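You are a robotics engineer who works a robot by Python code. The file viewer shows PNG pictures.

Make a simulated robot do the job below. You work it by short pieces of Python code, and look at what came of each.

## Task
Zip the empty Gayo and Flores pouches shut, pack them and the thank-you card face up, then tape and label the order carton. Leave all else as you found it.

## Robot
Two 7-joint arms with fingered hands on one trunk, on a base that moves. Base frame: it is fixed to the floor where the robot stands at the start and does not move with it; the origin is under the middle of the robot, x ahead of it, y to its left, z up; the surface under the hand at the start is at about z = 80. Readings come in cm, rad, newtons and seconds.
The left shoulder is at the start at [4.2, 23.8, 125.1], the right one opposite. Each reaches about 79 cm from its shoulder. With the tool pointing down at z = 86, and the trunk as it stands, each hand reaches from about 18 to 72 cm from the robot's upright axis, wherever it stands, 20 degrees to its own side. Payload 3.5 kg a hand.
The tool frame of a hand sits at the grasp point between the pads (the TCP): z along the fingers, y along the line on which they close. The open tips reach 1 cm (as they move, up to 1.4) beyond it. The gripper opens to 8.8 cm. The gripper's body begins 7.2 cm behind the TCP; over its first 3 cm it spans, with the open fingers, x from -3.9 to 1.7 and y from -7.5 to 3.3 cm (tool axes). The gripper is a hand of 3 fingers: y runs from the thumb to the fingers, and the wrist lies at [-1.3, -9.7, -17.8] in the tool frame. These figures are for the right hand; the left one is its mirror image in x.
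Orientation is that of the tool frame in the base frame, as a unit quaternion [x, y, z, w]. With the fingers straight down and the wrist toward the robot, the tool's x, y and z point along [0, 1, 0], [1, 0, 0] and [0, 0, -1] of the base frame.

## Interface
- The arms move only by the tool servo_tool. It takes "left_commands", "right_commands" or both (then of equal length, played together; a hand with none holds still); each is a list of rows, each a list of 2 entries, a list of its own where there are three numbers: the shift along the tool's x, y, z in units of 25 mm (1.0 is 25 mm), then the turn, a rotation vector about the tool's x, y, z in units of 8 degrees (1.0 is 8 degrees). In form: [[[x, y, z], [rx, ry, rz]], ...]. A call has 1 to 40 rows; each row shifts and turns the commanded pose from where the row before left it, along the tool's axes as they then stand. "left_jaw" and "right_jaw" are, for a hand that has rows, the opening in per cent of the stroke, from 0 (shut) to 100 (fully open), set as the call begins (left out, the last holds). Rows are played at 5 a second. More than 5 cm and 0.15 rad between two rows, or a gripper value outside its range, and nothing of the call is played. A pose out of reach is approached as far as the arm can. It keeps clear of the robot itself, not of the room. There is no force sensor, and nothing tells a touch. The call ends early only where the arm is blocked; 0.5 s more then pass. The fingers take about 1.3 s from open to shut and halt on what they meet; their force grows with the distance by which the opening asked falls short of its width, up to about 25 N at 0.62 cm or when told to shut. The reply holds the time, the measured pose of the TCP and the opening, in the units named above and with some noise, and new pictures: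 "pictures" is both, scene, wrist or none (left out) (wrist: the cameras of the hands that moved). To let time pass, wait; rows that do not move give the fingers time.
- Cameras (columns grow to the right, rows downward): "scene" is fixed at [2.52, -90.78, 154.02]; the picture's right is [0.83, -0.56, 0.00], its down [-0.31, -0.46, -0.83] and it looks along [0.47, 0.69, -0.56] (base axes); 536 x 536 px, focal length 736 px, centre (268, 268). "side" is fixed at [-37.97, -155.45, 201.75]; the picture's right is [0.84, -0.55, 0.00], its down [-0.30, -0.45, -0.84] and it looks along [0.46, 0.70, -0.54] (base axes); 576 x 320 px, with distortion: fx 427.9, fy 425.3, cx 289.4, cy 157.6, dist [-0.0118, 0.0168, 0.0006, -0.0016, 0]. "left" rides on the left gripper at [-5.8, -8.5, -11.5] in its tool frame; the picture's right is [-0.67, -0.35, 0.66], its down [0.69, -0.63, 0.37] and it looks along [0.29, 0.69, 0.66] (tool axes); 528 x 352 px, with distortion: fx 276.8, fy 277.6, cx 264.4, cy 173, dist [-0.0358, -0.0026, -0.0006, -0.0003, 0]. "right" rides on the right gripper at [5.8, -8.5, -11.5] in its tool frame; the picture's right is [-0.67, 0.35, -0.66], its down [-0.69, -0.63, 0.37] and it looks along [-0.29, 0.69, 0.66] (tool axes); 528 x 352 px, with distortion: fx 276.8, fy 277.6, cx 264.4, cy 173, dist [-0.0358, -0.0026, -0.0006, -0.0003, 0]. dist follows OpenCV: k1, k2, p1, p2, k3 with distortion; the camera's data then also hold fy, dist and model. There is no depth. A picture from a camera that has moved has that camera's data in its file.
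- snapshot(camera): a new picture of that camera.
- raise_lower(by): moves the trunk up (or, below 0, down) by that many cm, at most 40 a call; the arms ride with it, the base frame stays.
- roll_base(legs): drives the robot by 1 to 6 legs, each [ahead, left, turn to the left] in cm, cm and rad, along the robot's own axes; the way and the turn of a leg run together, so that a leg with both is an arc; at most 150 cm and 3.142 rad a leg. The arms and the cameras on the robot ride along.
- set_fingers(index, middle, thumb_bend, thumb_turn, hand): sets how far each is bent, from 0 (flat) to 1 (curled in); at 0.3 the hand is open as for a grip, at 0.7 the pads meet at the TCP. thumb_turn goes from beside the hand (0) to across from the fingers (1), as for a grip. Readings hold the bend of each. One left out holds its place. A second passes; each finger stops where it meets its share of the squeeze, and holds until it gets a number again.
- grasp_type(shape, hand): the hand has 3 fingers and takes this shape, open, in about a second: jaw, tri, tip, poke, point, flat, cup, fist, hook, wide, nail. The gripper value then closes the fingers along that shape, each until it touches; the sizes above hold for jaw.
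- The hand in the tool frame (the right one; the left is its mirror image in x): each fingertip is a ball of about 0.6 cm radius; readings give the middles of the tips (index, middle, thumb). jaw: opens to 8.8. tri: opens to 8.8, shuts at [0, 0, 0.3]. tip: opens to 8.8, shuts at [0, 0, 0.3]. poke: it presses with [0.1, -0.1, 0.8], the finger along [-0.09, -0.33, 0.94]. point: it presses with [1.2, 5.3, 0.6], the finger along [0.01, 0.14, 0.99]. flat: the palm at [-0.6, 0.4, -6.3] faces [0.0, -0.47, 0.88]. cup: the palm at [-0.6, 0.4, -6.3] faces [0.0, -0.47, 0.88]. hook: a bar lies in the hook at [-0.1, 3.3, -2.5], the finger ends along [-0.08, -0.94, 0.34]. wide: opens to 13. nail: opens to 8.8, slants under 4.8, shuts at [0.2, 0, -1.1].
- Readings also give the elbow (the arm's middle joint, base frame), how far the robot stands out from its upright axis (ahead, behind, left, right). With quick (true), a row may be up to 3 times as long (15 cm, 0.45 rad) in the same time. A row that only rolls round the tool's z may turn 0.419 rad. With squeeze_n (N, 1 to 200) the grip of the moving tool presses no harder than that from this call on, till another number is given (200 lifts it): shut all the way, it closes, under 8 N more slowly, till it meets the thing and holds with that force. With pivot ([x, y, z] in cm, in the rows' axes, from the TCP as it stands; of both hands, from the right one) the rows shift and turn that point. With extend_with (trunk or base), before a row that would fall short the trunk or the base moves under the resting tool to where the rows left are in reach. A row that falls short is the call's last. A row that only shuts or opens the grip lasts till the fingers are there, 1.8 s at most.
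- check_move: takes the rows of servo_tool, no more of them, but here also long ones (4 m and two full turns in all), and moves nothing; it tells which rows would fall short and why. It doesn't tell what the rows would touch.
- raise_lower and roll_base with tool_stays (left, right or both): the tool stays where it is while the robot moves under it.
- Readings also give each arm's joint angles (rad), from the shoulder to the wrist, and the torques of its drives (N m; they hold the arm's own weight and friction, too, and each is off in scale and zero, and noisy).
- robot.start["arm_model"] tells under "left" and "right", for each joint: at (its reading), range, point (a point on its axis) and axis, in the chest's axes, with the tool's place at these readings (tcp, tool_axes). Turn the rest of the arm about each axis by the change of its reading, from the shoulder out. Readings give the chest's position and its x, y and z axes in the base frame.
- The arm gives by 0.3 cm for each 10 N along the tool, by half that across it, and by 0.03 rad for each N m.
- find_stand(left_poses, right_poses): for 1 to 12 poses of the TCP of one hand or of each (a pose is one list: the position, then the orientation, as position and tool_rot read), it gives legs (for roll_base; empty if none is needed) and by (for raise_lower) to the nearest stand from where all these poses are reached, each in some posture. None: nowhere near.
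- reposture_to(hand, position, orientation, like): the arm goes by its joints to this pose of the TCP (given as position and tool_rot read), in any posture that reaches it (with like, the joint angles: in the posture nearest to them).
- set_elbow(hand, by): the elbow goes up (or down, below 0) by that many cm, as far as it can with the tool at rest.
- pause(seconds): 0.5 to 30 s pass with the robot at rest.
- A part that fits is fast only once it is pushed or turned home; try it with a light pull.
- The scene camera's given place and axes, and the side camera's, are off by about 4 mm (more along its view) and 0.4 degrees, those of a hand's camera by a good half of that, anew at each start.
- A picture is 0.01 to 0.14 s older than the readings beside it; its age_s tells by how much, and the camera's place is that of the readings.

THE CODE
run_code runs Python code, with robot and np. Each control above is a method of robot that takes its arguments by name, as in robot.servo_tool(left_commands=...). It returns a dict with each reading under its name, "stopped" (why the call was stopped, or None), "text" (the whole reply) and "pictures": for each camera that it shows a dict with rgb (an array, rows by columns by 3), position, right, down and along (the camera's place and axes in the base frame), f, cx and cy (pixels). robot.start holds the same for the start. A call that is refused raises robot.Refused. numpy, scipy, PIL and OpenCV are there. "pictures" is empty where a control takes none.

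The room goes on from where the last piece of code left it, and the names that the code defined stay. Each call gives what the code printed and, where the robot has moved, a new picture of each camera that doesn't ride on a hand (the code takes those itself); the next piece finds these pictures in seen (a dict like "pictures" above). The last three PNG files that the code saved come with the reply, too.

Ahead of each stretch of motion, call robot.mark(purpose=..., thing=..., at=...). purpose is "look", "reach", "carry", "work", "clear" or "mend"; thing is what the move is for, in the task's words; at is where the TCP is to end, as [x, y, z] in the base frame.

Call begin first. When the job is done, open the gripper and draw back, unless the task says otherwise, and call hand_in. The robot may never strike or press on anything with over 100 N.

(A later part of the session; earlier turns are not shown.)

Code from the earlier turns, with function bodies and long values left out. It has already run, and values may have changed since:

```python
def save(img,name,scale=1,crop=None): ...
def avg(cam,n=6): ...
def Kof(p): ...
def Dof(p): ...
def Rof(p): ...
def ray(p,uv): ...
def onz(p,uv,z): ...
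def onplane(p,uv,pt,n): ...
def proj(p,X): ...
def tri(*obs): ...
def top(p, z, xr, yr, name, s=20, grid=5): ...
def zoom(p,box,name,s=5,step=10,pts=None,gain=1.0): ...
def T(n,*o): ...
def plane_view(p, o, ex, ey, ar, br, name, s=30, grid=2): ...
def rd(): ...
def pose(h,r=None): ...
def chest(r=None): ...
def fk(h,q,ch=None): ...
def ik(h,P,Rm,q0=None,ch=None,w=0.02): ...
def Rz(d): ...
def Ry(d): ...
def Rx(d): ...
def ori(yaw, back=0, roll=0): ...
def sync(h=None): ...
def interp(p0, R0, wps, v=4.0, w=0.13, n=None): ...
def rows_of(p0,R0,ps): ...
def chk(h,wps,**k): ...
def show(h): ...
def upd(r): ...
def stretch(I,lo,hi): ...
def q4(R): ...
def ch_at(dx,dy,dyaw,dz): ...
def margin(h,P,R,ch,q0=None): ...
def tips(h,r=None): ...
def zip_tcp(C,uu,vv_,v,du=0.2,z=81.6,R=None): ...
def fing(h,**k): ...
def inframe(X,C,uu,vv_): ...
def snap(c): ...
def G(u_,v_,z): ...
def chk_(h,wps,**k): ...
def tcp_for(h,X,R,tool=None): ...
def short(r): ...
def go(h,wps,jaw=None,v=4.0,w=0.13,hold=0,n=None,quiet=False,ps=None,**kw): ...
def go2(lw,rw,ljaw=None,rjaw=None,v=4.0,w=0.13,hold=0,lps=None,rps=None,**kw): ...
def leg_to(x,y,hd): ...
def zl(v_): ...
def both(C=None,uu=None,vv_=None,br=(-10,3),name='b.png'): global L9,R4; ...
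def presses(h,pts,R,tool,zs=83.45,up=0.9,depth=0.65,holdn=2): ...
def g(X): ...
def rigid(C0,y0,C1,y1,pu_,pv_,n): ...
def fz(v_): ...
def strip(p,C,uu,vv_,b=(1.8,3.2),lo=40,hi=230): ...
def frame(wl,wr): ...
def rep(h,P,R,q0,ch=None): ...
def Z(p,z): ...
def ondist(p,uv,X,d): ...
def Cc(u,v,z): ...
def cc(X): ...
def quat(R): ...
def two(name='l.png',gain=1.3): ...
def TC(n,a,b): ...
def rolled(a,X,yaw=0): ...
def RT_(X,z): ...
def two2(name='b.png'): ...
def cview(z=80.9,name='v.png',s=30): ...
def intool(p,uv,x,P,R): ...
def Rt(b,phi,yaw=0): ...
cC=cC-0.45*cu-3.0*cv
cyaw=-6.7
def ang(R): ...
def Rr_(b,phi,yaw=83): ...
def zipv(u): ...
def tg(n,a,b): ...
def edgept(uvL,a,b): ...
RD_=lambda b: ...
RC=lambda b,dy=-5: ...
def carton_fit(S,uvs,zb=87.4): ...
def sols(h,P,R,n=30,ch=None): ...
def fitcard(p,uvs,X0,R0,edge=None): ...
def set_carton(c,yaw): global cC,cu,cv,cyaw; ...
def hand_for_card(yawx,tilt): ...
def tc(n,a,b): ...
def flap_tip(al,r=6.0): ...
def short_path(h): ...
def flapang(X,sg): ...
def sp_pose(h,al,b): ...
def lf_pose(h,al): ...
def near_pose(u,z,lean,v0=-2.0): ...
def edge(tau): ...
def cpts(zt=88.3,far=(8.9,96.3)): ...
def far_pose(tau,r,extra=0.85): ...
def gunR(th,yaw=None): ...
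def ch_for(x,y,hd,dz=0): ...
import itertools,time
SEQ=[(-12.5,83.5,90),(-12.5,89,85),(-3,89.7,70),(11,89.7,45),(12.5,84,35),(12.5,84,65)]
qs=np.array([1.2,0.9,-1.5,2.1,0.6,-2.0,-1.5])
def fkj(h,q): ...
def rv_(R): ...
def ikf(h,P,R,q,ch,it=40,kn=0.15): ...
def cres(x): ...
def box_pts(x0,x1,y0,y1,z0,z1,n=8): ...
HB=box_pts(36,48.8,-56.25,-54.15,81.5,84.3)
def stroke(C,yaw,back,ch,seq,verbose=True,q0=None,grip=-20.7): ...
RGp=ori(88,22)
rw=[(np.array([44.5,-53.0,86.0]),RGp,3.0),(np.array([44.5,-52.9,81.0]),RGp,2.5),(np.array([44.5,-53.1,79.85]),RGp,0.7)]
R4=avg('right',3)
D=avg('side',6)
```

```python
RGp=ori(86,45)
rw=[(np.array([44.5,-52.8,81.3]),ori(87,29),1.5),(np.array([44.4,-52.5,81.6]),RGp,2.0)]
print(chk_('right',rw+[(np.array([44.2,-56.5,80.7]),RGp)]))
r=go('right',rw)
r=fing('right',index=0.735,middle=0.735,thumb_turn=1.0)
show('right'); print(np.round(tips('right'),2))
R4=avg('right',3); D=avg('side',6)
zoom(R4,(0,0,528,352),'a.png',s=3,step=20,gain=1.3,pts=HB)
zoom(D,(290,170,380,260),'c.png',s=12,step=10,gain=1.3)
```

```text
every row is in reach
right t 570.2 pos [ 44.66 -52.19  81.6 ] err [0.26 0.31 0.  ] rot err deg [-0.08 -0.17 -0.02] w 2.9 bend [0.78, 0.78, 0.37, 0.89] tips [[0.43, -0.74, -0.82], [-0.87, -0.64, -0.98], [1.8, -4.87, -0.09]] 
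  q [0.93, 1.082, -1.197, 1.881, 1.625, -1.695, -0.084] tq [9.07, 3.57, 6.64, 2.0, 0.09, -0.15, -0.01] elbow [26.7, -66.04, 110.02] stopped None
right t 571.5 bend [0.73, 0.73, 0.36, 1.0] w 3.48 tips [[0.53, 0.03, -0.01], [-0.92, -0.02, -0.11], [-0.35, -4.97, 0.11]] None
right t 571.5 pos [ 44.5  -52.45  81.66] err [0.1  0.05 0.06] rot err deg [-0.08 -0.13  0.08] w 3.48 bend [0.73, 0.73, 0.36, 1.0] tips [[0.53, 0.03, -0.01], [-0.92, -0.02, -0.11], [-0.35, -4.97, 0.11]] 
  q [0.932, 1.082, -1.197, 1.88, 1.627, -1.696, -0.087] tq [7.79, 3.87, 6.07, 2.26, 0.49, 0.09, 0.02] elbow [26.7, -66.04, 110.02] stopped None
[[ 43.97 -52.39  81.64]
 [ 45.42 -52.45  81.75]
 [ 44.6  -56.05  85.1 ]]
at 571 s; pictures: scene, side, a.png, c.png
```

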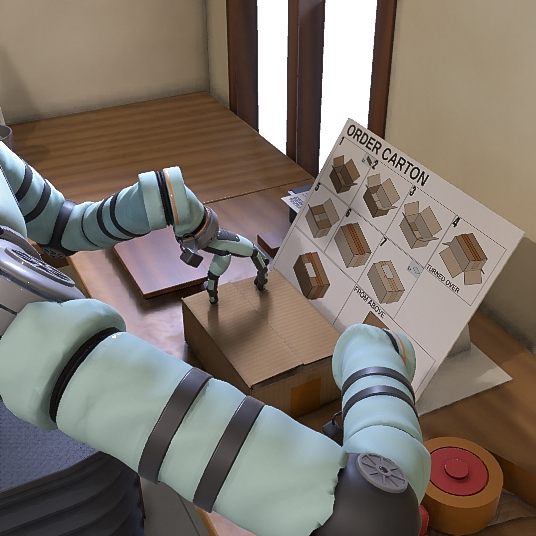

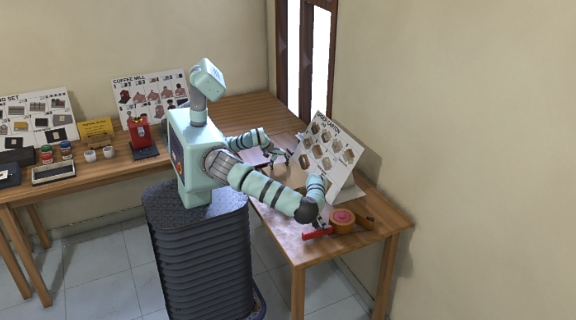

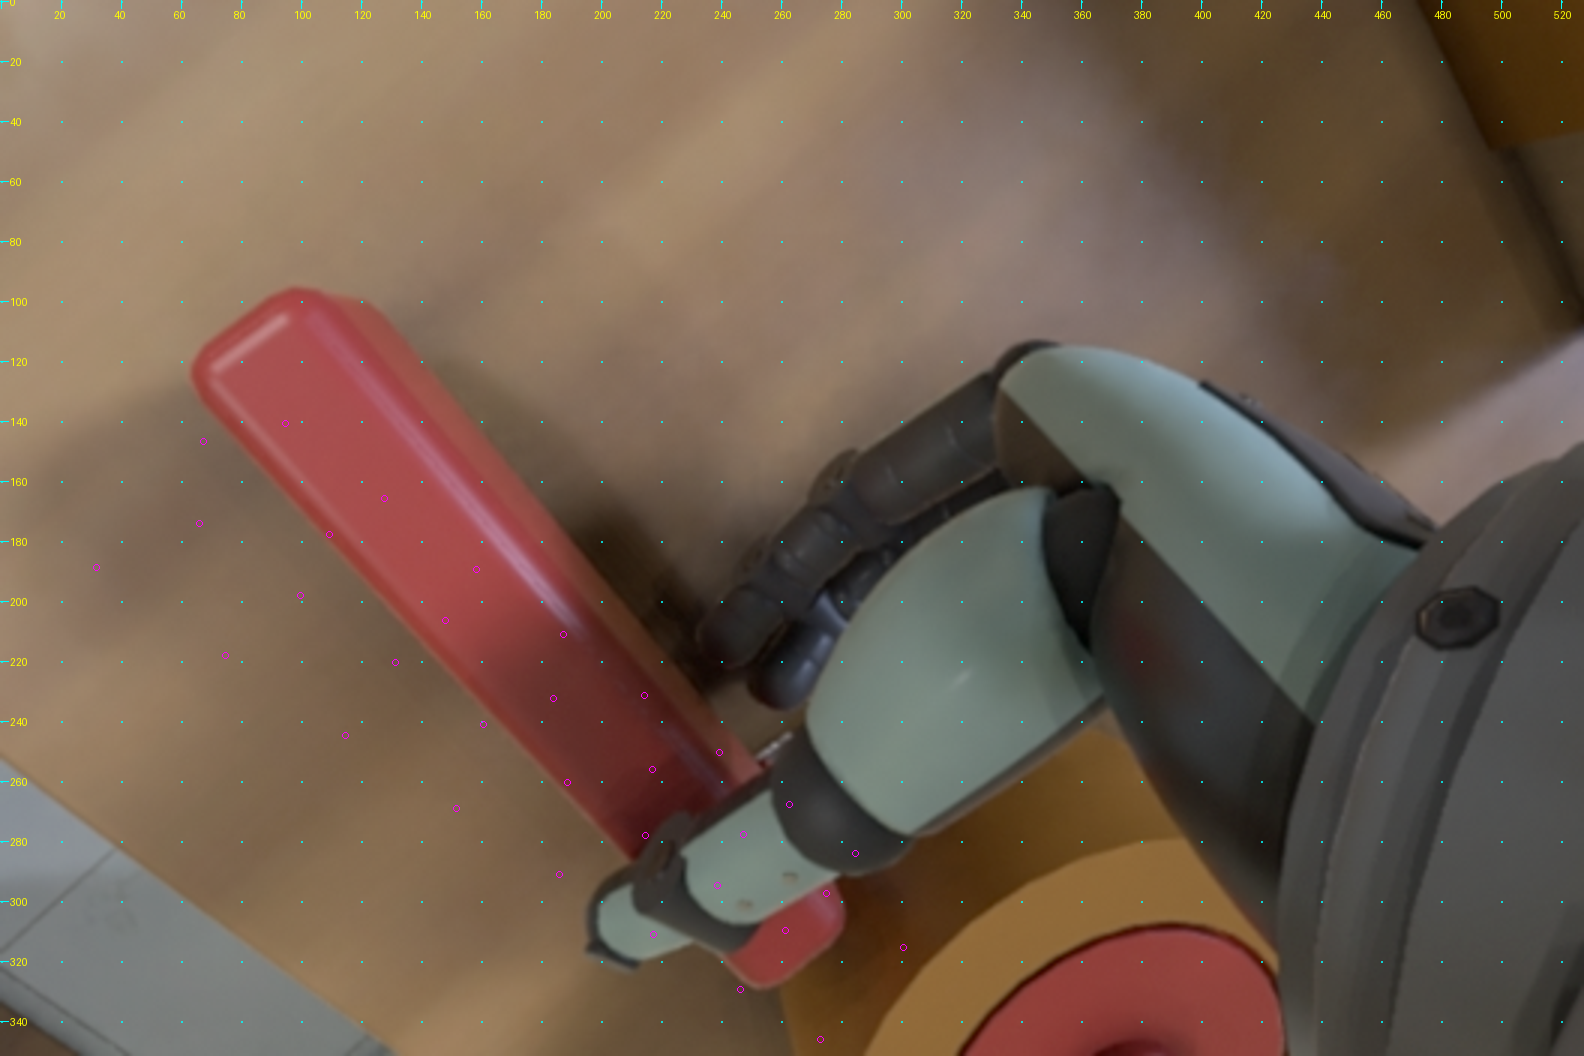

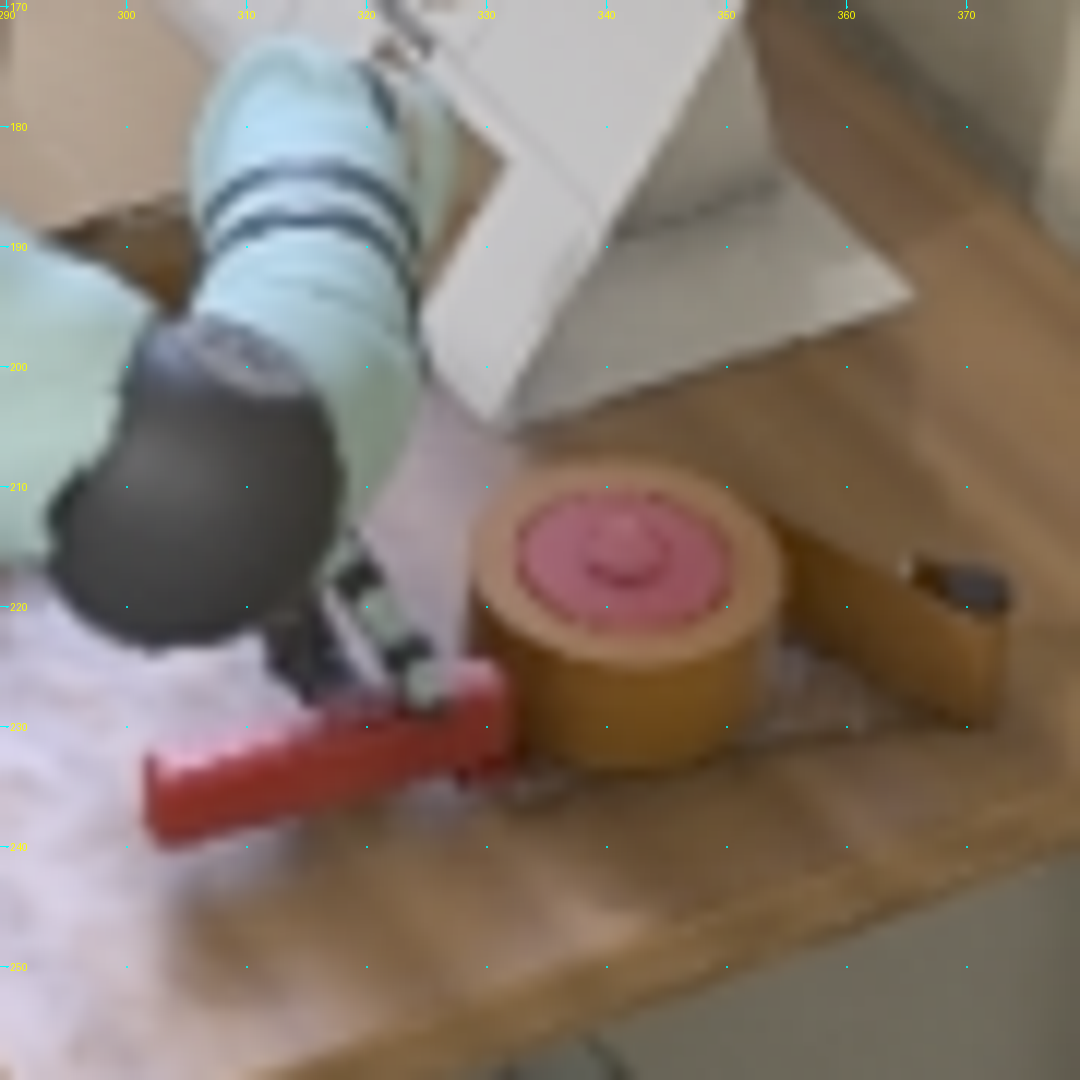

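```python
for uv,z in [((63,123),84.1),((97,96),84.1),((210,288),84.0),((250,329),84.1),((281,303),84.1),((124,101),81.7),((252,254),81.7),((262,244),80.2)]: print(uv,np.round(onz(R4,uv,z),2))
r=fing('right',thumb_bend=0.1)
print(np.round(tips('right'),2))
```

```text
(63, 123) [ 35.32 -53.61  84.1 ]
(97, 96) [ 35.6  -52.02  84.1 ]
(210, 288) [ 44.22 -55.67  84.  ]
(250, 329) [ 47.26 -56.24  84.1 ]
(281, 303) [ 47.58 -54.27  84.1 ]
(124, 101) [ 35.88 -51.82  81.7 ]
(252, 254) [ 45.78 -53.84  81.7 ]
(262, 244) [ 46.57 -53.37  80.2 ]
right t 572.4 bend [0.73, 0.73, 0.21, 0.95] w 4.55 tips [[0.53, 0.03, -0.01], [-0.92, -0.02, -0.11], [0.2, -5.94, -0.29]] None
[[ 43.94 -52.39  81.6 ]
 [ 45.39 -52.45  81.7 ]
 [ 43.99 -56.42  86.01]]
at 572 s; pictures: scene, side
```

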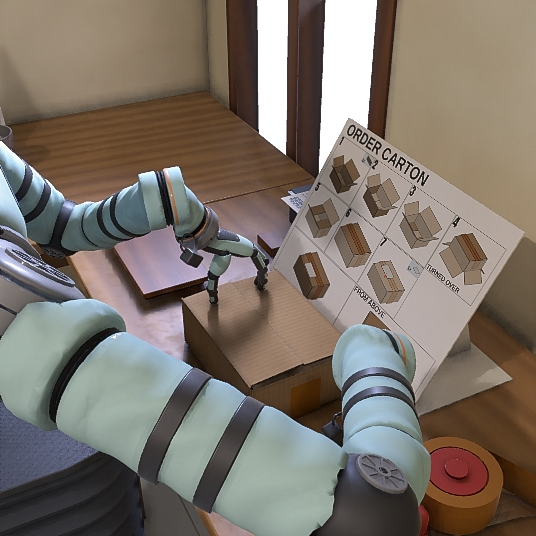

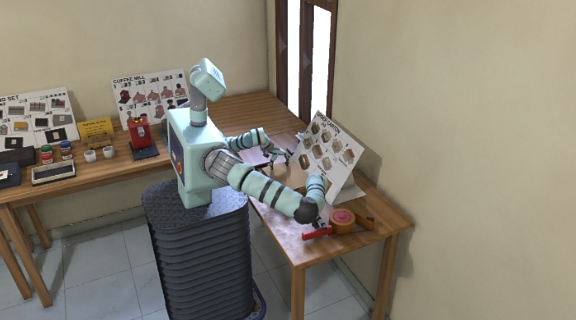

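```python
gF=np.array([0.98,-0.196,0]); gU=np.array([0.196,0.98,0]); gH=np.array([43.99,-54.58,0])
RGp=ori(78.7,45)
robot.mark(purpose='reach',thing='tape gun',at=[43.8,-55.8,80.7])
r=go('right',[(gH+2.05*gU+[0,0,80.68],RGp,0.6)])
print(np.round(tips('right'),2))
e=pose('right')[0][2]-80.68
if e<0.3:
    r=go('right',[(gH-1.2*gU+[0,0,80.66],RGp,0.7)]); print(np.round(tips('right'),2))
R4=avg('right',3); D=avg('side',6)
zoom(R4,(0,0,528,352),'a.png',s=3,step=20,gain=1.3)
zoom(D,(290,170,380,260),'c.png',s=12,step=10,gain=1.3)
```

```text
right t 573.3 pos [ 44.53 -52.46  80.81] err [0.14 0.11 0.13] rot err deg [ 0.11 -0.08  0.03] w 4.86 bend [0.73, 0.74, 0.0, 0.97] tips [[0.53, 0.03, -0.01], [-0.88, -0.31, -0.29], [0.08, -6.33, -0.51]] 
  q [0.929, 1.065, -1.201, 1.834, 1.632, -1.682, 0.005] tq [7.43, 4.05, 5.74, 1.13, -0.54, 0.04, -0.08] elbow [26.8, -65.76, 109.52] stopped None
[[ 44.02 -52.33  80.8 ]
 [ 45.39 -52.65  81.24]
 [ 43.64 -56.49  85.64]]
right t 574.8 pos [ 43.94 -55.38  81.2 ] err [0.19 0.38 0.54] rot err deg [ 0.2  -0.26  0.22] w 4.78 bend [0.73, 0.73, 0.0, 0.97] tips [[0.4, -0.05, -0.03], [-0.86, -0.04, -0.1], [0.08, -6.33, -0.51]] 
  q [0.89, 1.14, -1.173, 1.836, 1.627, -1.63, -0.091] tq [5.98, 4.67, 3.29, 0.55, 0.05, -0.28, -0.04] elbow [25.17, -67.03, 110.65] stopped None
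[[ 43.54 -55.32  81.25]
 [ 44.79 -55.5   81.3 ]
 [ 43.05 -59.42  86.02]]
at 575 s; pictures: scene, side, a.png, c.png
```

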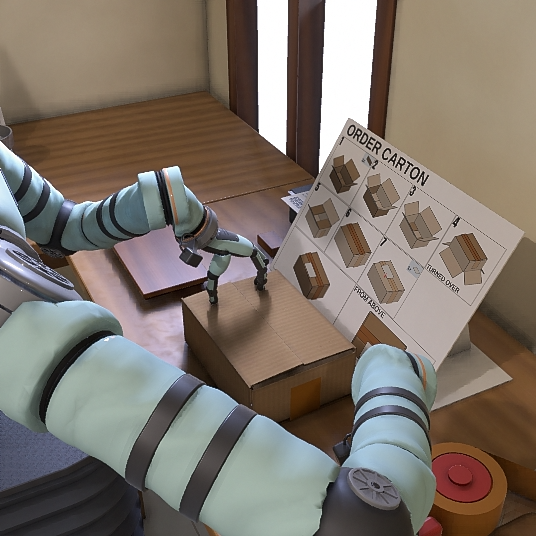

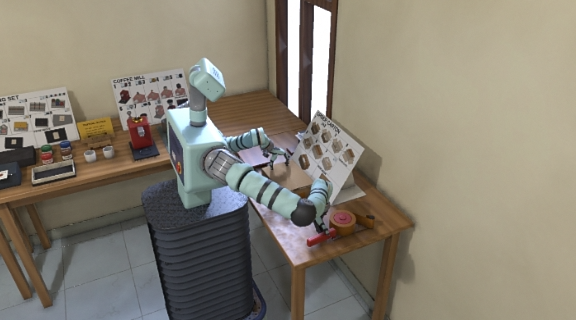

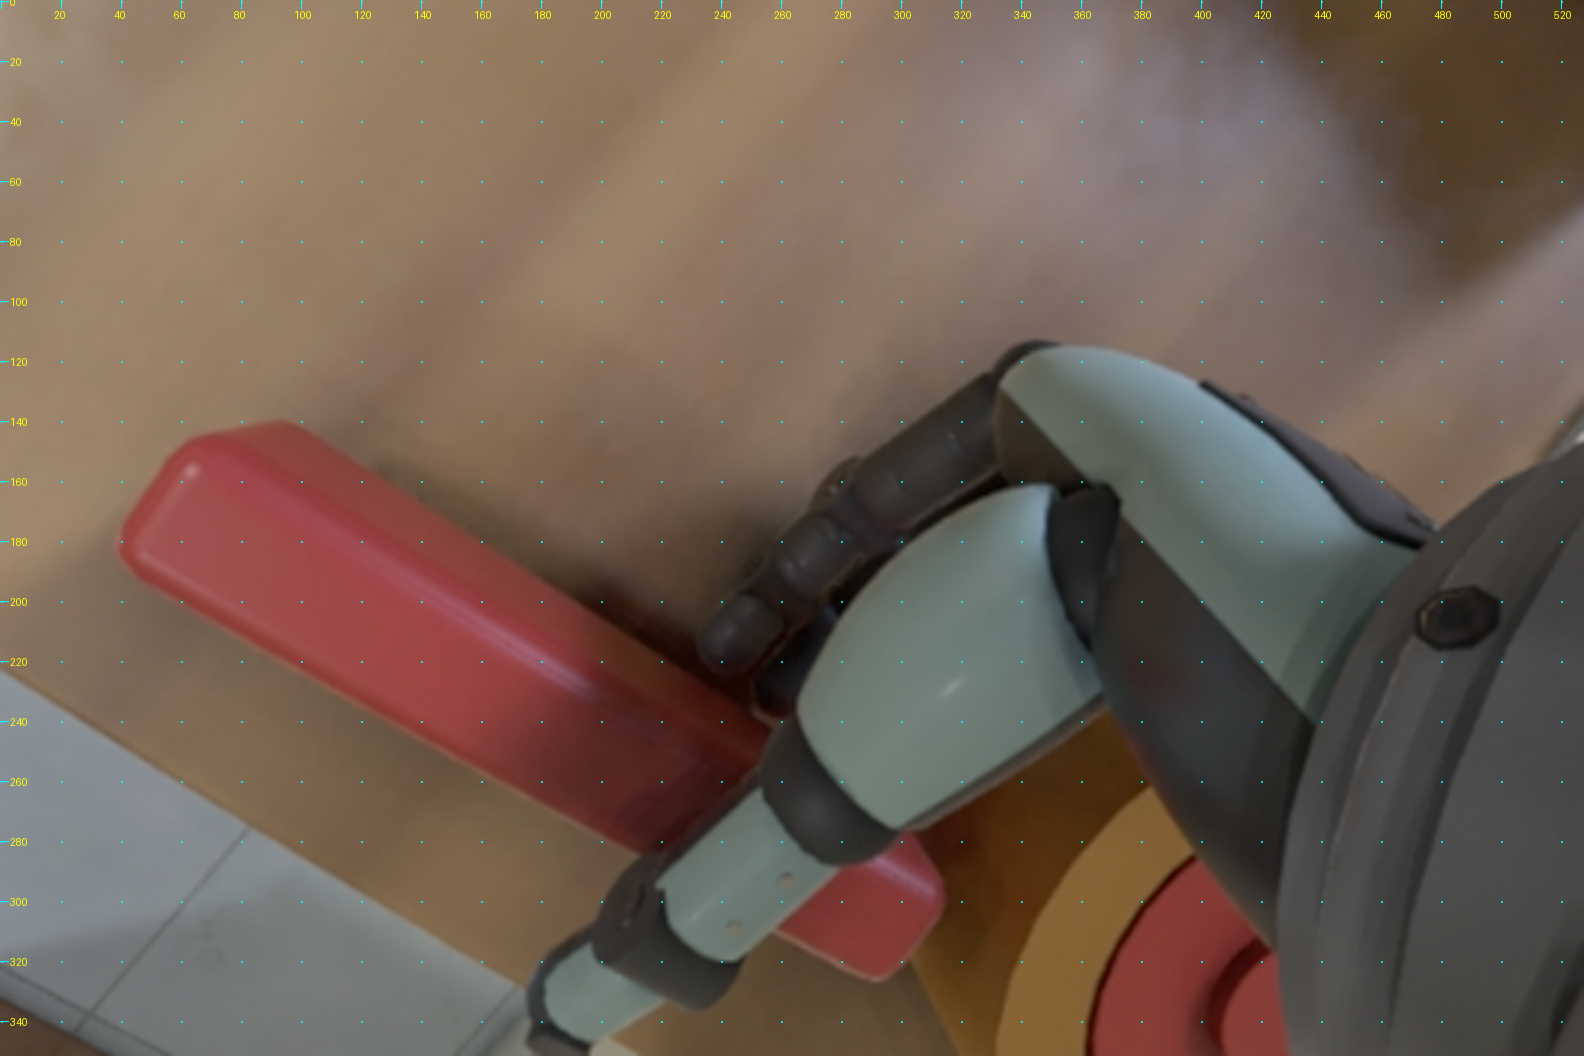

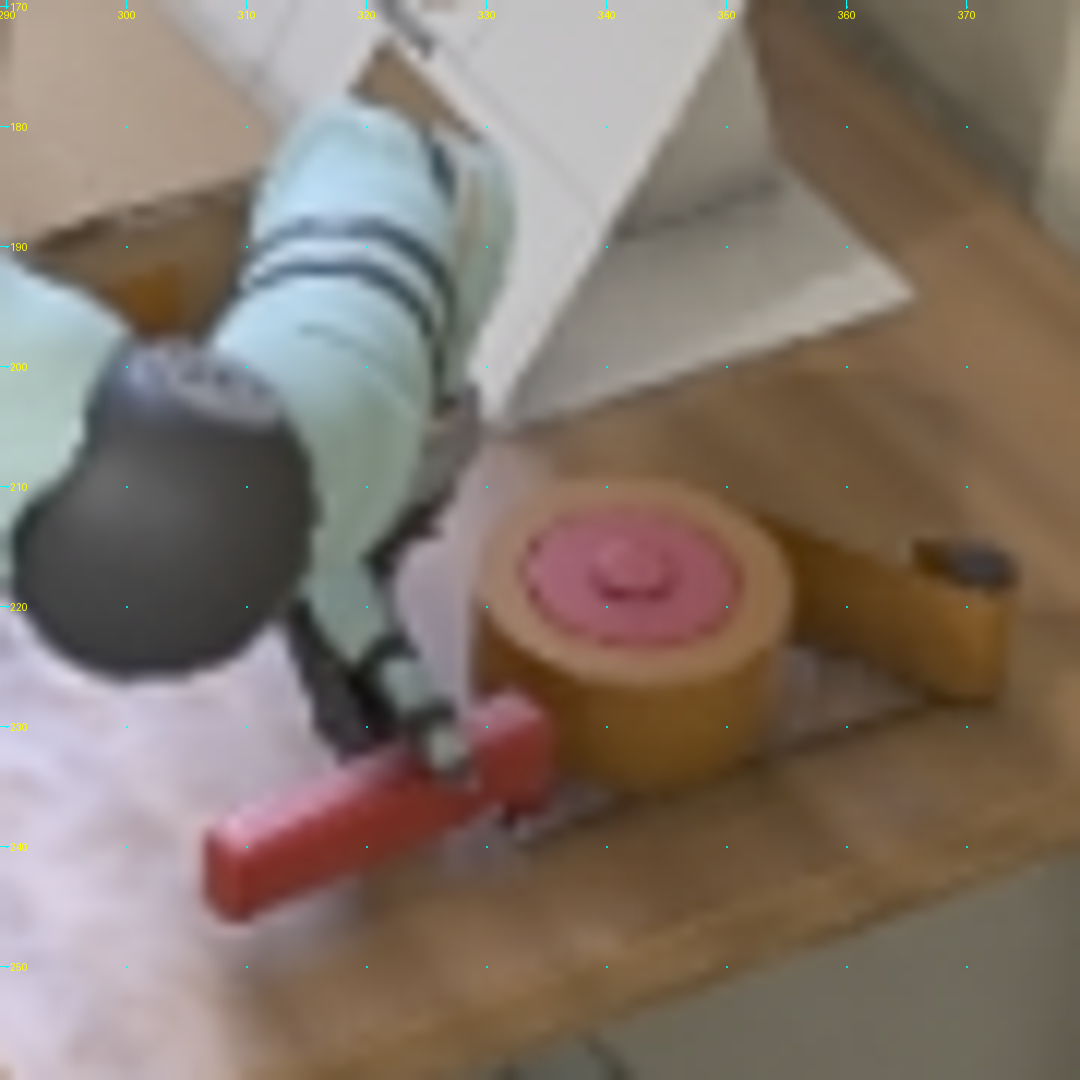

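```python
for uv,z in [((38,180),84.1),((66,145),84.1),((215,285),84.0),((291,326),84.1),((313,298),84.1),((95,140),81.7),((255,248),81.7),((0,223),80),((170,330),80)]: print(uv,np.round(onz(R4,uv,z),2))
S=avg('scene',4)
for uv in [(196,507),(213,533),(62,240),(100,310)]: print('edge scene',np.round(onz(S,uv,79.45),2))
for uv in [(293,265),(413,224),(283,247)]: print('side',np.round(onz(D,uv,80),2))
zoom(D,(230,180,430,300),'c.png',s=7,step=10,gain=1.3)
zoom(S,(120,420,300,536),'a.png',s=7,step=10,gain=1.3)
```

```text
(38, 180) [ 34.99 -57.66  84.1 ]
(66, 145) [ 35.15 -56.03  84.1 ]
(215, 285) [ 42.98 -58.18  84.  ]
(291, 326) [ 47.46 -58.29  84.1 ]
(313, 298) [ 47.55 -56.53  84.1 ]
(95, 140) [ 35.29 -55.92  81.7 ]
(255, 248) [ 44.57 -56.51  81.7 ]
(0, 223) [ 33.25 -62.46  80.  ]
(170, 330) [ 43.86 -63.98  80.  ]
edge scene [ 28.3  -37.51  79.45]
edge scene [ 28.11 -41.88  79.45]
edge scene [37.95 31.21 79.45]
edge scene [34.88  6.31 79.45]
side [ 25.64 -61.02  80.  ]
side [ 81.01 -69.68  80.  ]
side [ 27.61 -50.91  80.  ]
at 575 s; pictures: c.png, a.png
```

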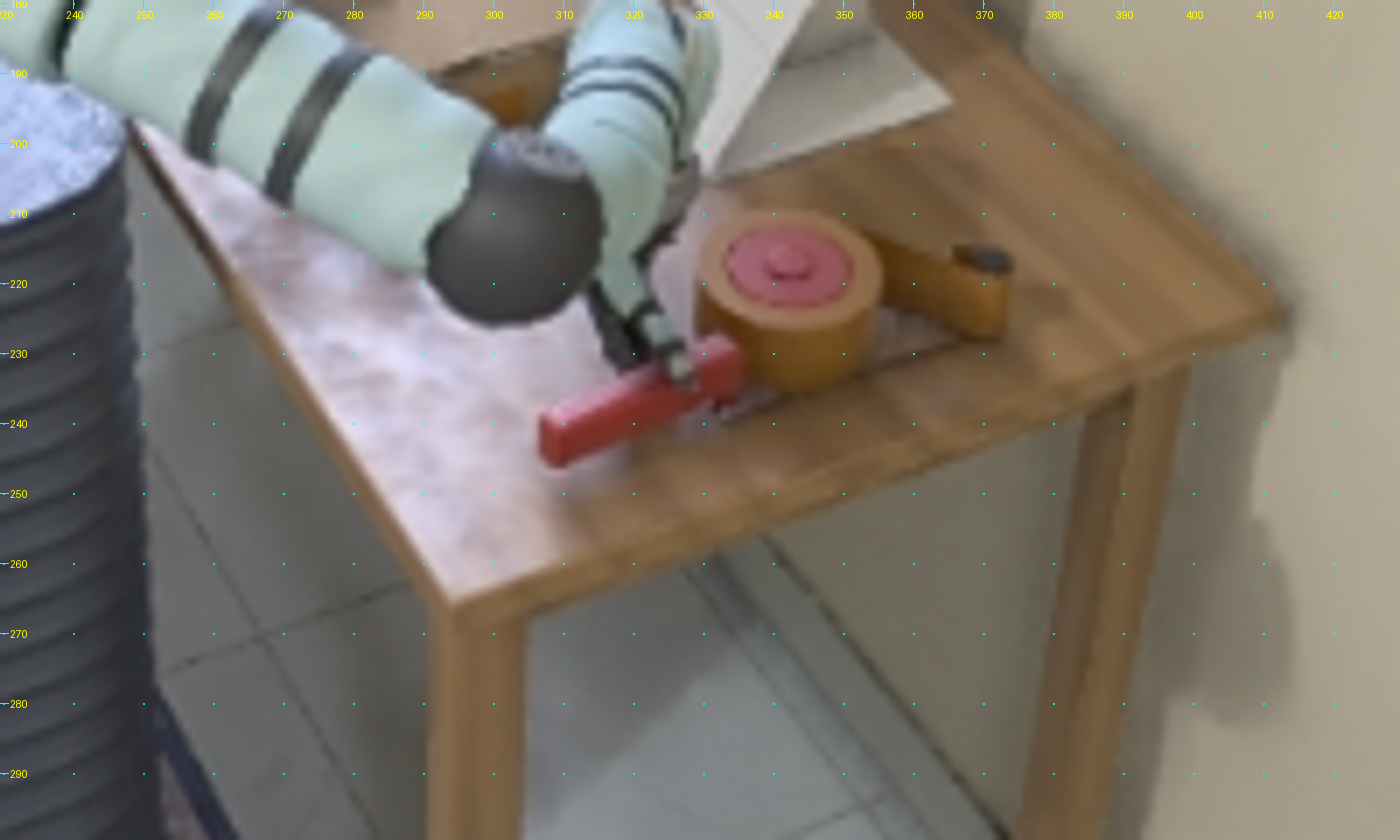

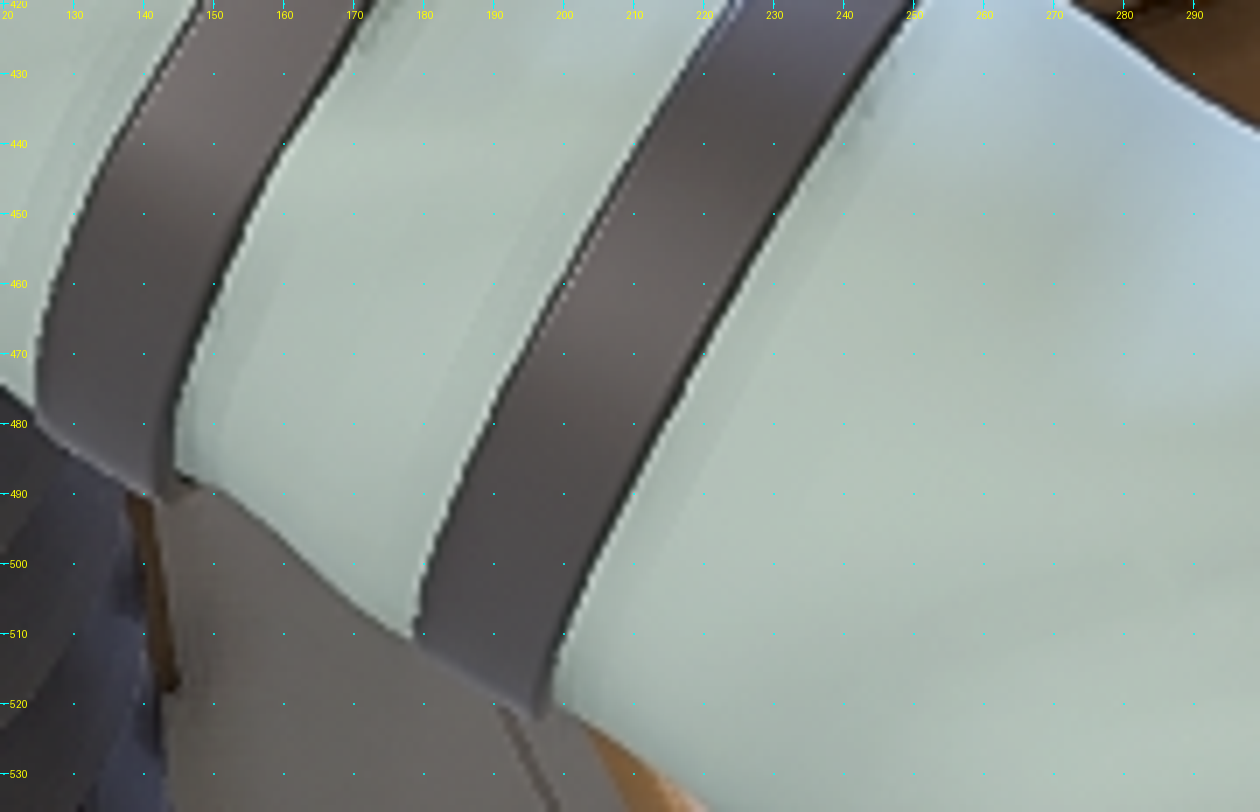

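```python
RPn=ori(87.4,10); Ppn=np.array([43.9,-55.2,82.7])
RPe=ori(82.5,10); gHe=np.array([23.3,-53.7,82.9]); eU=np.array([np.sin(np.radians(7.5)),np.cos(np.radians(7.5)),0]); eF=np.array([eU[1],-eU[0],0])
Ppe=gHe+1.65*eU+[0,0,-0.2]
def wrap_pose(ctr,b,yz,yaw=82.5): 
    R_=ori(yaw,b); return (np.array(ctr)-R_@np.array([0,yz[0],yz[1]]),R_)
WP=[wrap_pose(gHe,30,(-0.8,-2.5)),wrap_pose(gHe,50,(-0.3,-4.3)),wrap_pose(gHe,60,(0.2,-5.0))]
seq=[(Ppn,RPn),(Ppe,RPe)]+WP
print(chk_('right',seq))
q=np.array(rd()['right_joint angles'])
for P,R in seq:
    q,e,m,pts=ikf('right',P,R,q,chest(),kn=0.05); print(np.round(q,2),round(e,2),round(m,2),np.round(pts[3]),np.round(pts[5]),np.round(P+R@np.array([5.8,-8.5,-11.5])))
for b_ in (50,62):
  res=[]
  for bx,by,hd,dz in itertools.product([-2,4,9],[-16,-10,-4,2],[-0.127,0.15],[0,8]):
    o=stroke(cC,cyaw,b_,ch_for(bx,by,hd,dz),SEQ,verbose=False,q0=qs)
    res.append((bx,by,hd,dz,round(float(o[:,0].max()),1),round(float(o[:,1].min()),2)))
  res.sort(key=lambda t:t[4]-t[5]); print(b_,res[:12])
```

```text
every row is in reach
[ 0.66  1.29 -0.89  1.7   2.15 -1.28 -0.95] 0.0 0.71 [ 19. -70. 111.] [ 45. -62. 102.] [ 38. -61.  96.]
[ 0.07  1.79 -0.84  2.37  1.75 -0.59 -0.94] 0.0 0.15 [  8. -71. 122.] [ 24. -59. 102.] [ 17. -58.  96.]
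[ 0.12  1.59 -0.85  2.42  1.26 -1.09 -0.24] 0.0 0.09 [  9. -72. 117.] [ 25. -54. 101.] [ 17. -55.  95.]
[ 0.21  1.4  -0.95  2.43  1.2  -1.7   0.14] 0.0 0.09 [ 10. -71. 111.] [ 25. -50.  99.] [ 18. -53.  94.]
[ 0.27  1.33 -1.03  2.42  1.25 -2.    0.33] 0.0 0.1 [ 11. -70. 109.] [ 25. -48.  98.] [ 18. -52.  94.]
50 [(4, 2, -0.127, 8, 0.0, 0.3), (-2, -4, 0.15, 8, 0.0, 0.28), (-2, 2, 0.15, 8, 0.0, 0.28), (-2, 2, -0.127, 0, 0.0, 0.23), (4, -4, -0.127, 8, 0.0, 0.21), (-2, 2, -0.127, 8, 0.0, 0.2), (4, -4, -0.127, 0, 0.0, 0.19), (4, 2, -0.127, 0, 0.0, 0.17), (-2, -4, 0.15, 0, 0.0, 0.16), (9, -4, -0.127, 8, 0.0, 0.16), (-2, -10, 0.15, 8, 0.0, 0.15), (-2, 2, 0.15, 0, 0.0, 0.15)]
62 [(-2, 2, 0.15, 8, 0.0, 0.29), (4, 2, -0.127, 8, 0.0, 0.27), (-2, -4, 0.15, 8, 0.0, 0.23), (-2, 2, -0.127, 0, 0.0, 0.2), (4, 2, -0.127, 0, 0.0, 0.2), (4, -4, -0.127, 0, 0.0, 0.19), (4, -4, -0.127, 8, 0.0, 0.19), (-2, 2, -0.127, 8, 0.0, 0.18), (-2, 2, 0.15, 0, 0.0, 0.18), (-2, -4, 0.15, 0, 0.0, 0.17), (9, -4, -0.127, 8, 0.0, 0.15), (9, 2, -0.127, 8, 0.0, 0.15)]
at 575 s; pictures: scene, side
```

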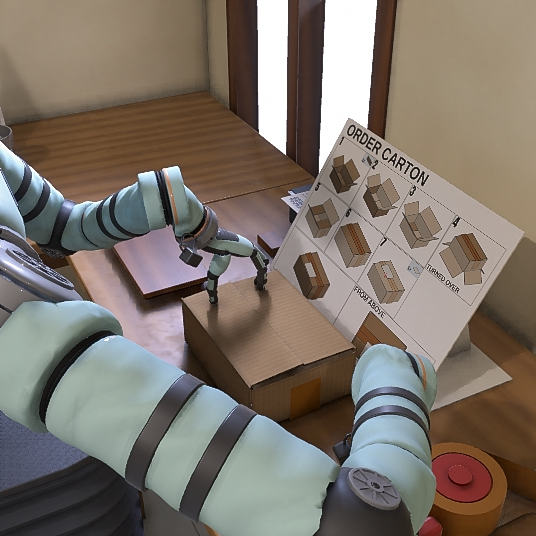

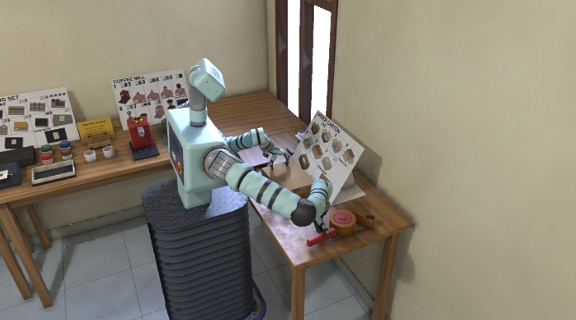

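```python
robot.mark(purpose='mend',thing='tape gun',at=[round(float(x),1) for x in Ppn])
r=go('right',[(np.array([43.9,-55.0,82.0]),ori(81,36),1.5),(Ppn,RPn,2.0)])
r=fing('right',thumb_bend=0.56,index=0.735,middle=0.735)
print(np.round(tips('right'),2)); show('right')
R4=avg('right',2)
zoom(R4,(0,0,528,352),'a.png',s=2,step=20,gain=1.3)
```

```text
right t 576.4 pos [ 43.98 -55.14  82.7 ] err [0.08 0.06 0.  ] rot err deg [ 0.01 -0.32  0.21] w 4.81 bend [0.73, 0.73, 0.0, 0.97] tips [[0.51, 0.07, -0.01], [-0.84, 0.09, -0.14], [0.08, -6.33, -0.51]] 
  q [0.648, 1.302, -0.874, 1.726, 2.142, -1.278, -0.944] tq [6.9, 5.93, 7.44, 1.26, 0.42, 0.12, 0.07] elbow [18.94, -70.12, 111.36] stopped None
right t 577.6 bend [0.71, 0.72, 0.55, 1.0] w 1.52 tips [[0.49, 0.53, 0.21], [-0.96, 0.42, 0.08], [-0.04, -2.58, 0.19]] None
[[ 43.53 -54.48  82.62]
 [ 44.98 -54.62  82.77]
 [ 43.93 -57.55  83.19]]
right t 577.6 pos [ 44.   -54.98  82.92] err [0.1  0.22 0.22] rot err deg [-0.11 -0.32  0.21] w 1.52 bend [0.71, 0.72, 0.55, 1.0] tips [[0.49, 0.53, 0.21], [-0.96, 0.42, 0.08], [-0.04, -2.58, 0.19]] 
  q [0.648, 1.304, -0.874, 1.726, 2.143, -1.279, -0.942] tq [6.68, 5.52, 6.89, 1.95, 0.29, 0.09, -0.03] elbow [18.89, -69.56, 111.81] stopped None
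at 578 s; pictures: scene, side, a.png
```

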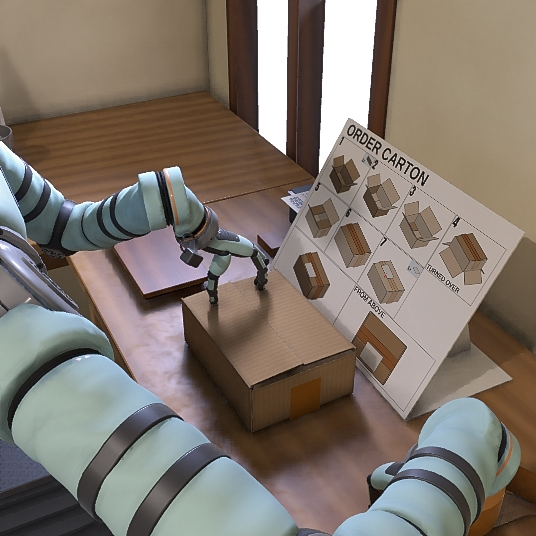

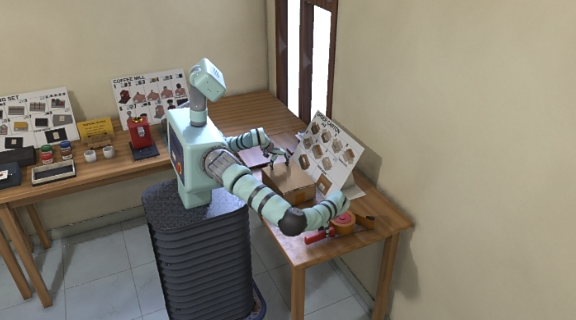

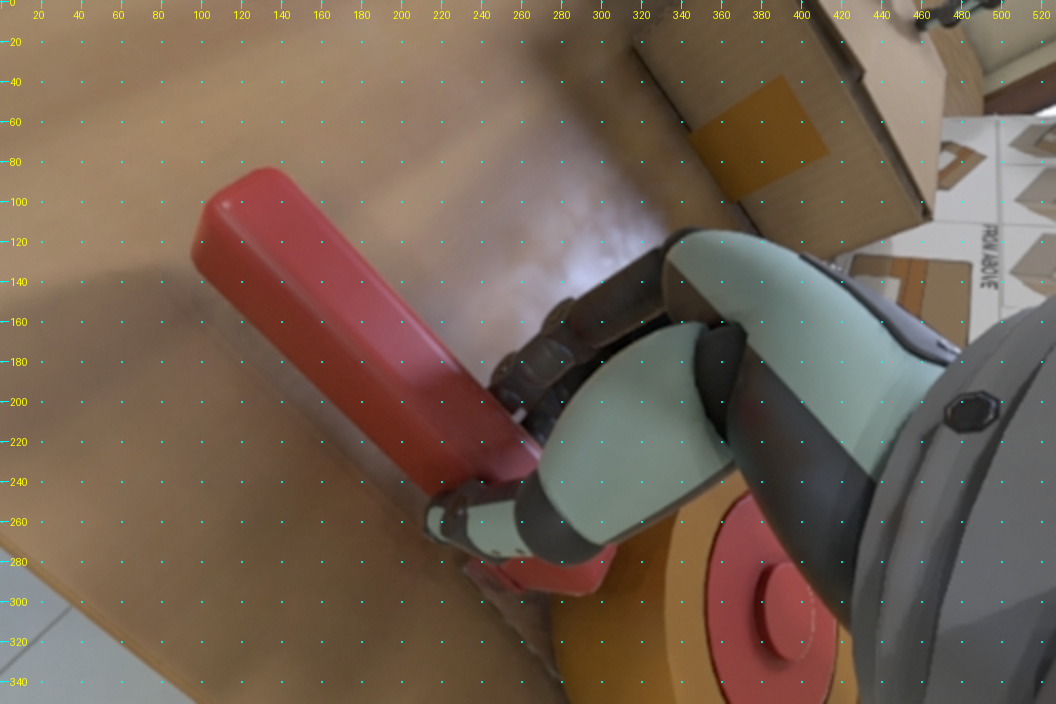

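```python
Ppe=gHe+1.1*eU+[0,0,0.15]
robot.mark(purpose='carry',thing='tape gun',at=[round(float(x),1) for x in Ppe])
r=go('right',[(Ppn+[-1.5,0.2,0.35],RPn,1.0),(Ppe+[1.0,-0.1,0],RPe,2.5),(Ppe,RPe,1.0)])
print(np.round(tips('right'),2))
R4=avg('right',3); D=avg('side',6); S=avg('scene',3)
zoom(R4,(0,0,528,352),'a.png',s=3,step=20,gain=1.3)
zoom(D,(240,190,350,290),'c.png',s=10,step=10,gain=1.3)
```

```text
right t 580.4 pos [ 23.49 -52.5   83.18] err [0.05 0.11 0.13] rot err deg [-0.13 -0.16  0.26] w 1.52 bend [0.72, 0.72, 0.56, 1.0] tips [[0.58, 0.25, 0.19], [-0.94, 0.31, -0.05], [-0.04, -2.53, 0.23]] 
  q [0.082, 1.824, -0.85, 2.375, 1.791, -0.572, -0.984] tq [3.08, 5.94, 3.77, 2.26, 0.47, -0.11, 0.0] elbow [8.44, -71.38, 123.29] stopped None
[[ 22.94 -52.22  82.95]
 [ 24.46 -52.31  83.18]
 [ 23.21 -55.02  83.4 ]]
at 580 s; pictures: scene, side, a.png, c.png
```

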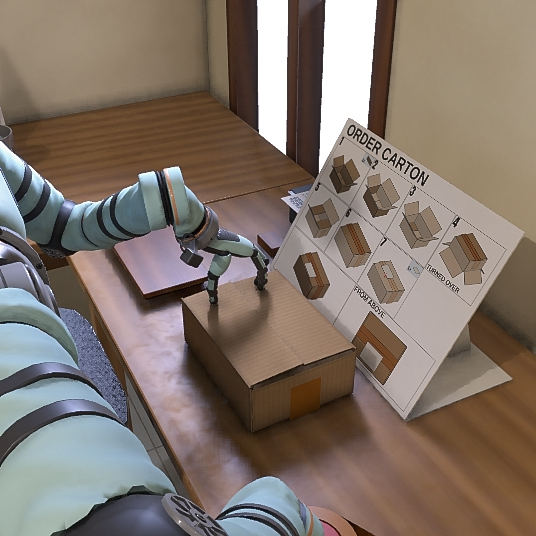

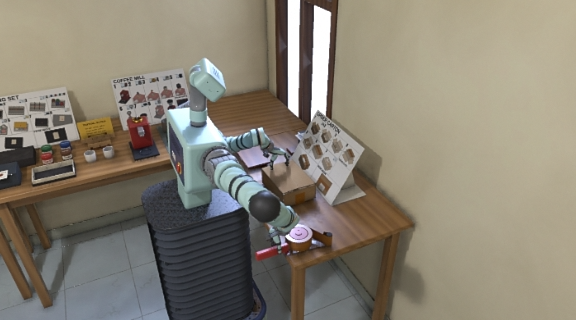

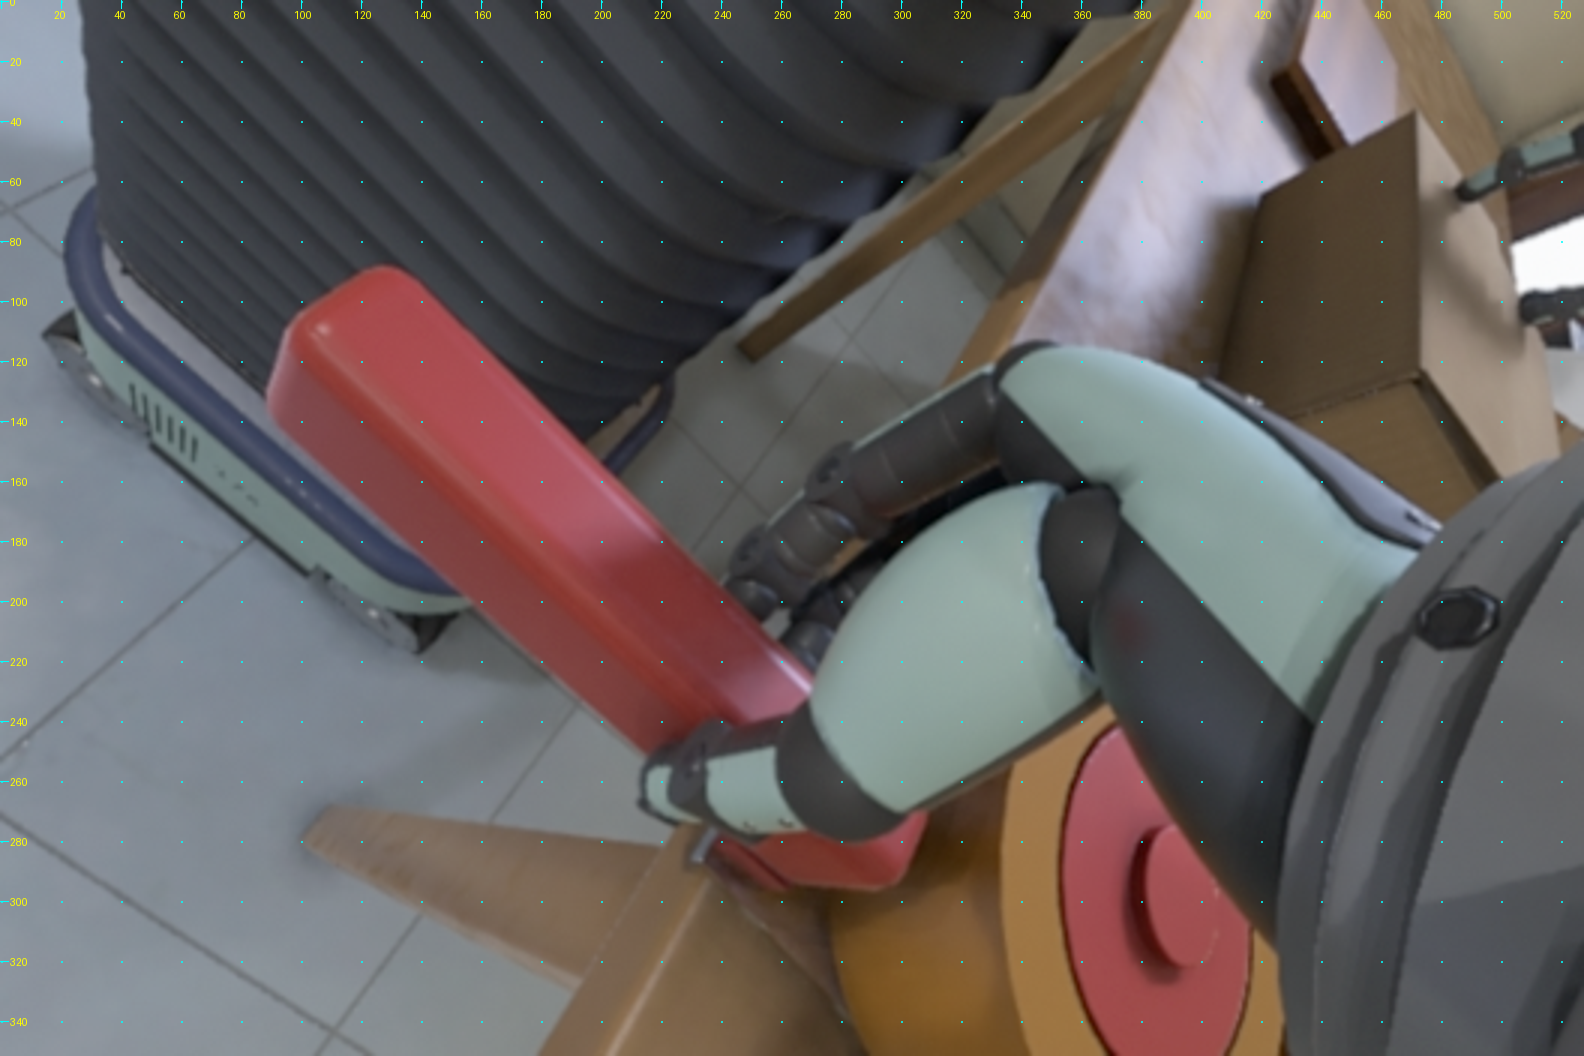

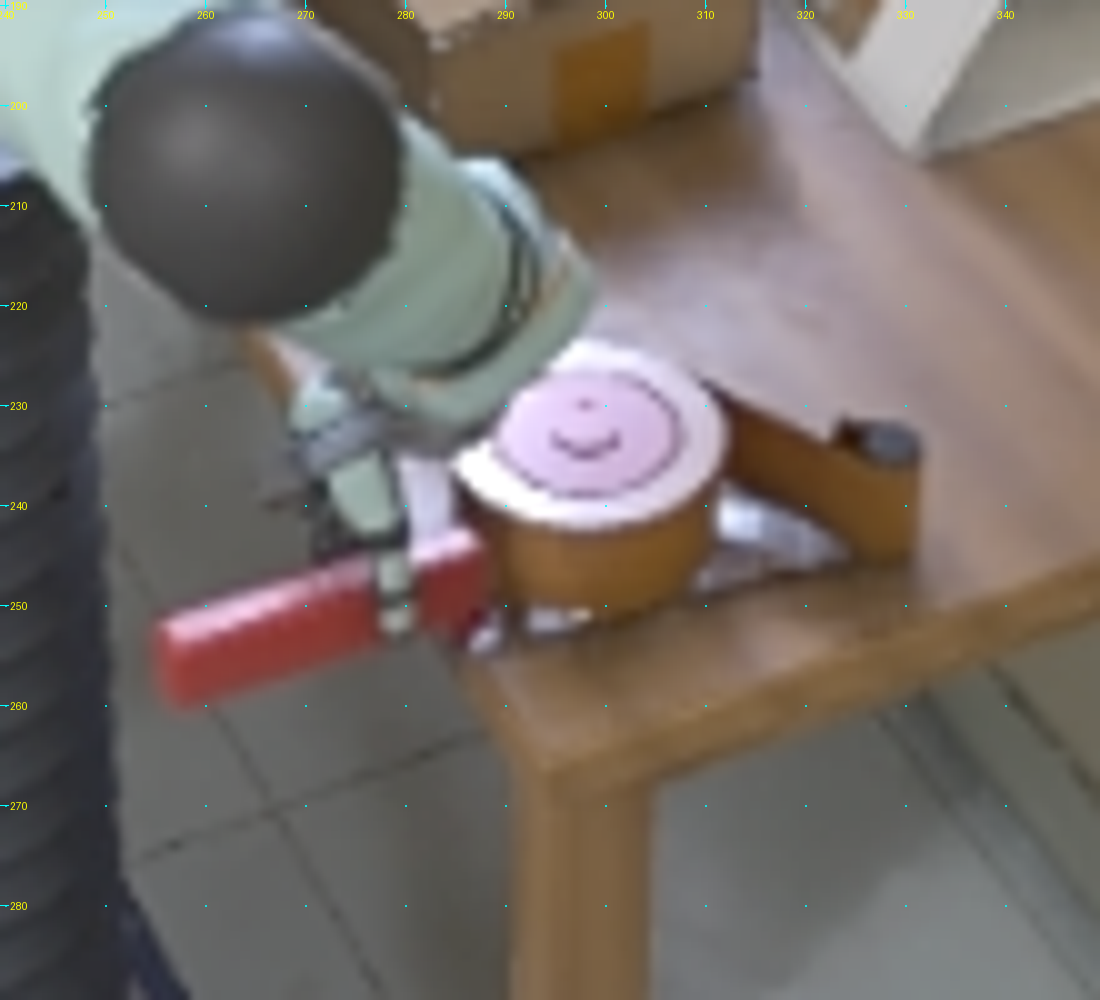

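```python
for uv,z in [((130,88),84.1),((268,222),84.1),((96,108),84.1),((295,292),84.1),((308,272),84.1),((90,138),81.7),((214,249),81.7),((232,288),80.2),((205,350),80),((235,295),80),((342,112),80),((395,2),80),((238,281),80.5)]: print(uv,z,np.round(onz(R4,uv,z),2))
r=fing('right',index=0.52,middle=0.52,thumb_bend=0.12)
print(np.round(tips('right'),2))
R4=avg('right',2)
zoom(R4,(0,0,528,352),'a.png',s=3,step=20,gain=1.3)
```

```text
(130, 88) 84.1 [ 14.77 -51.29  84.1 ]
(268, 222) 84.1 [ 23.79 -52.49  84.1 ]
(96, 108) 84.1 [ 14.43 -53.    84.1 ]
(295, 292) 84.1 [ 26.95 -54.83  84.1 ]
(308, 272) 84.1 [ 27.4 -53.5  84.1]
(90, 138) 81.7 [ 14.65 -53.33  81.7 ]
(214, 249) 81.7 [ 22.74 -54.54  81.7 ]
(232, 288) 80.2 [ 25.54 -55.53  80.2 ]
(205, 350) 80 [ 25.67 -59.01  80.  ]
(235, 295) 80 [ 26.04 -55.76  80.  ]
(342, 112) 80 [ 29.22 -35.29  80.  ]
(395, 2) 80 [32.68 -1.53 80.  ]
(238, 281) 80.5 [ 25.56 -55.07  80.5 ]
right t 581.4 bend [0.52, 0.53, 0.06, 0.96] w 7.31 tips [[0.68, 2.48, 0.26], [-0.9, 2.53, 0.38], [0.26, -6.22, -0.4]] None
[[ 23.1  -50.07  82.44]
 [ 24.67 -50.24  82.32]
 [ 22.45 -58.5   84.64]]
at 581 s; pictures: scene, side, a.png
```

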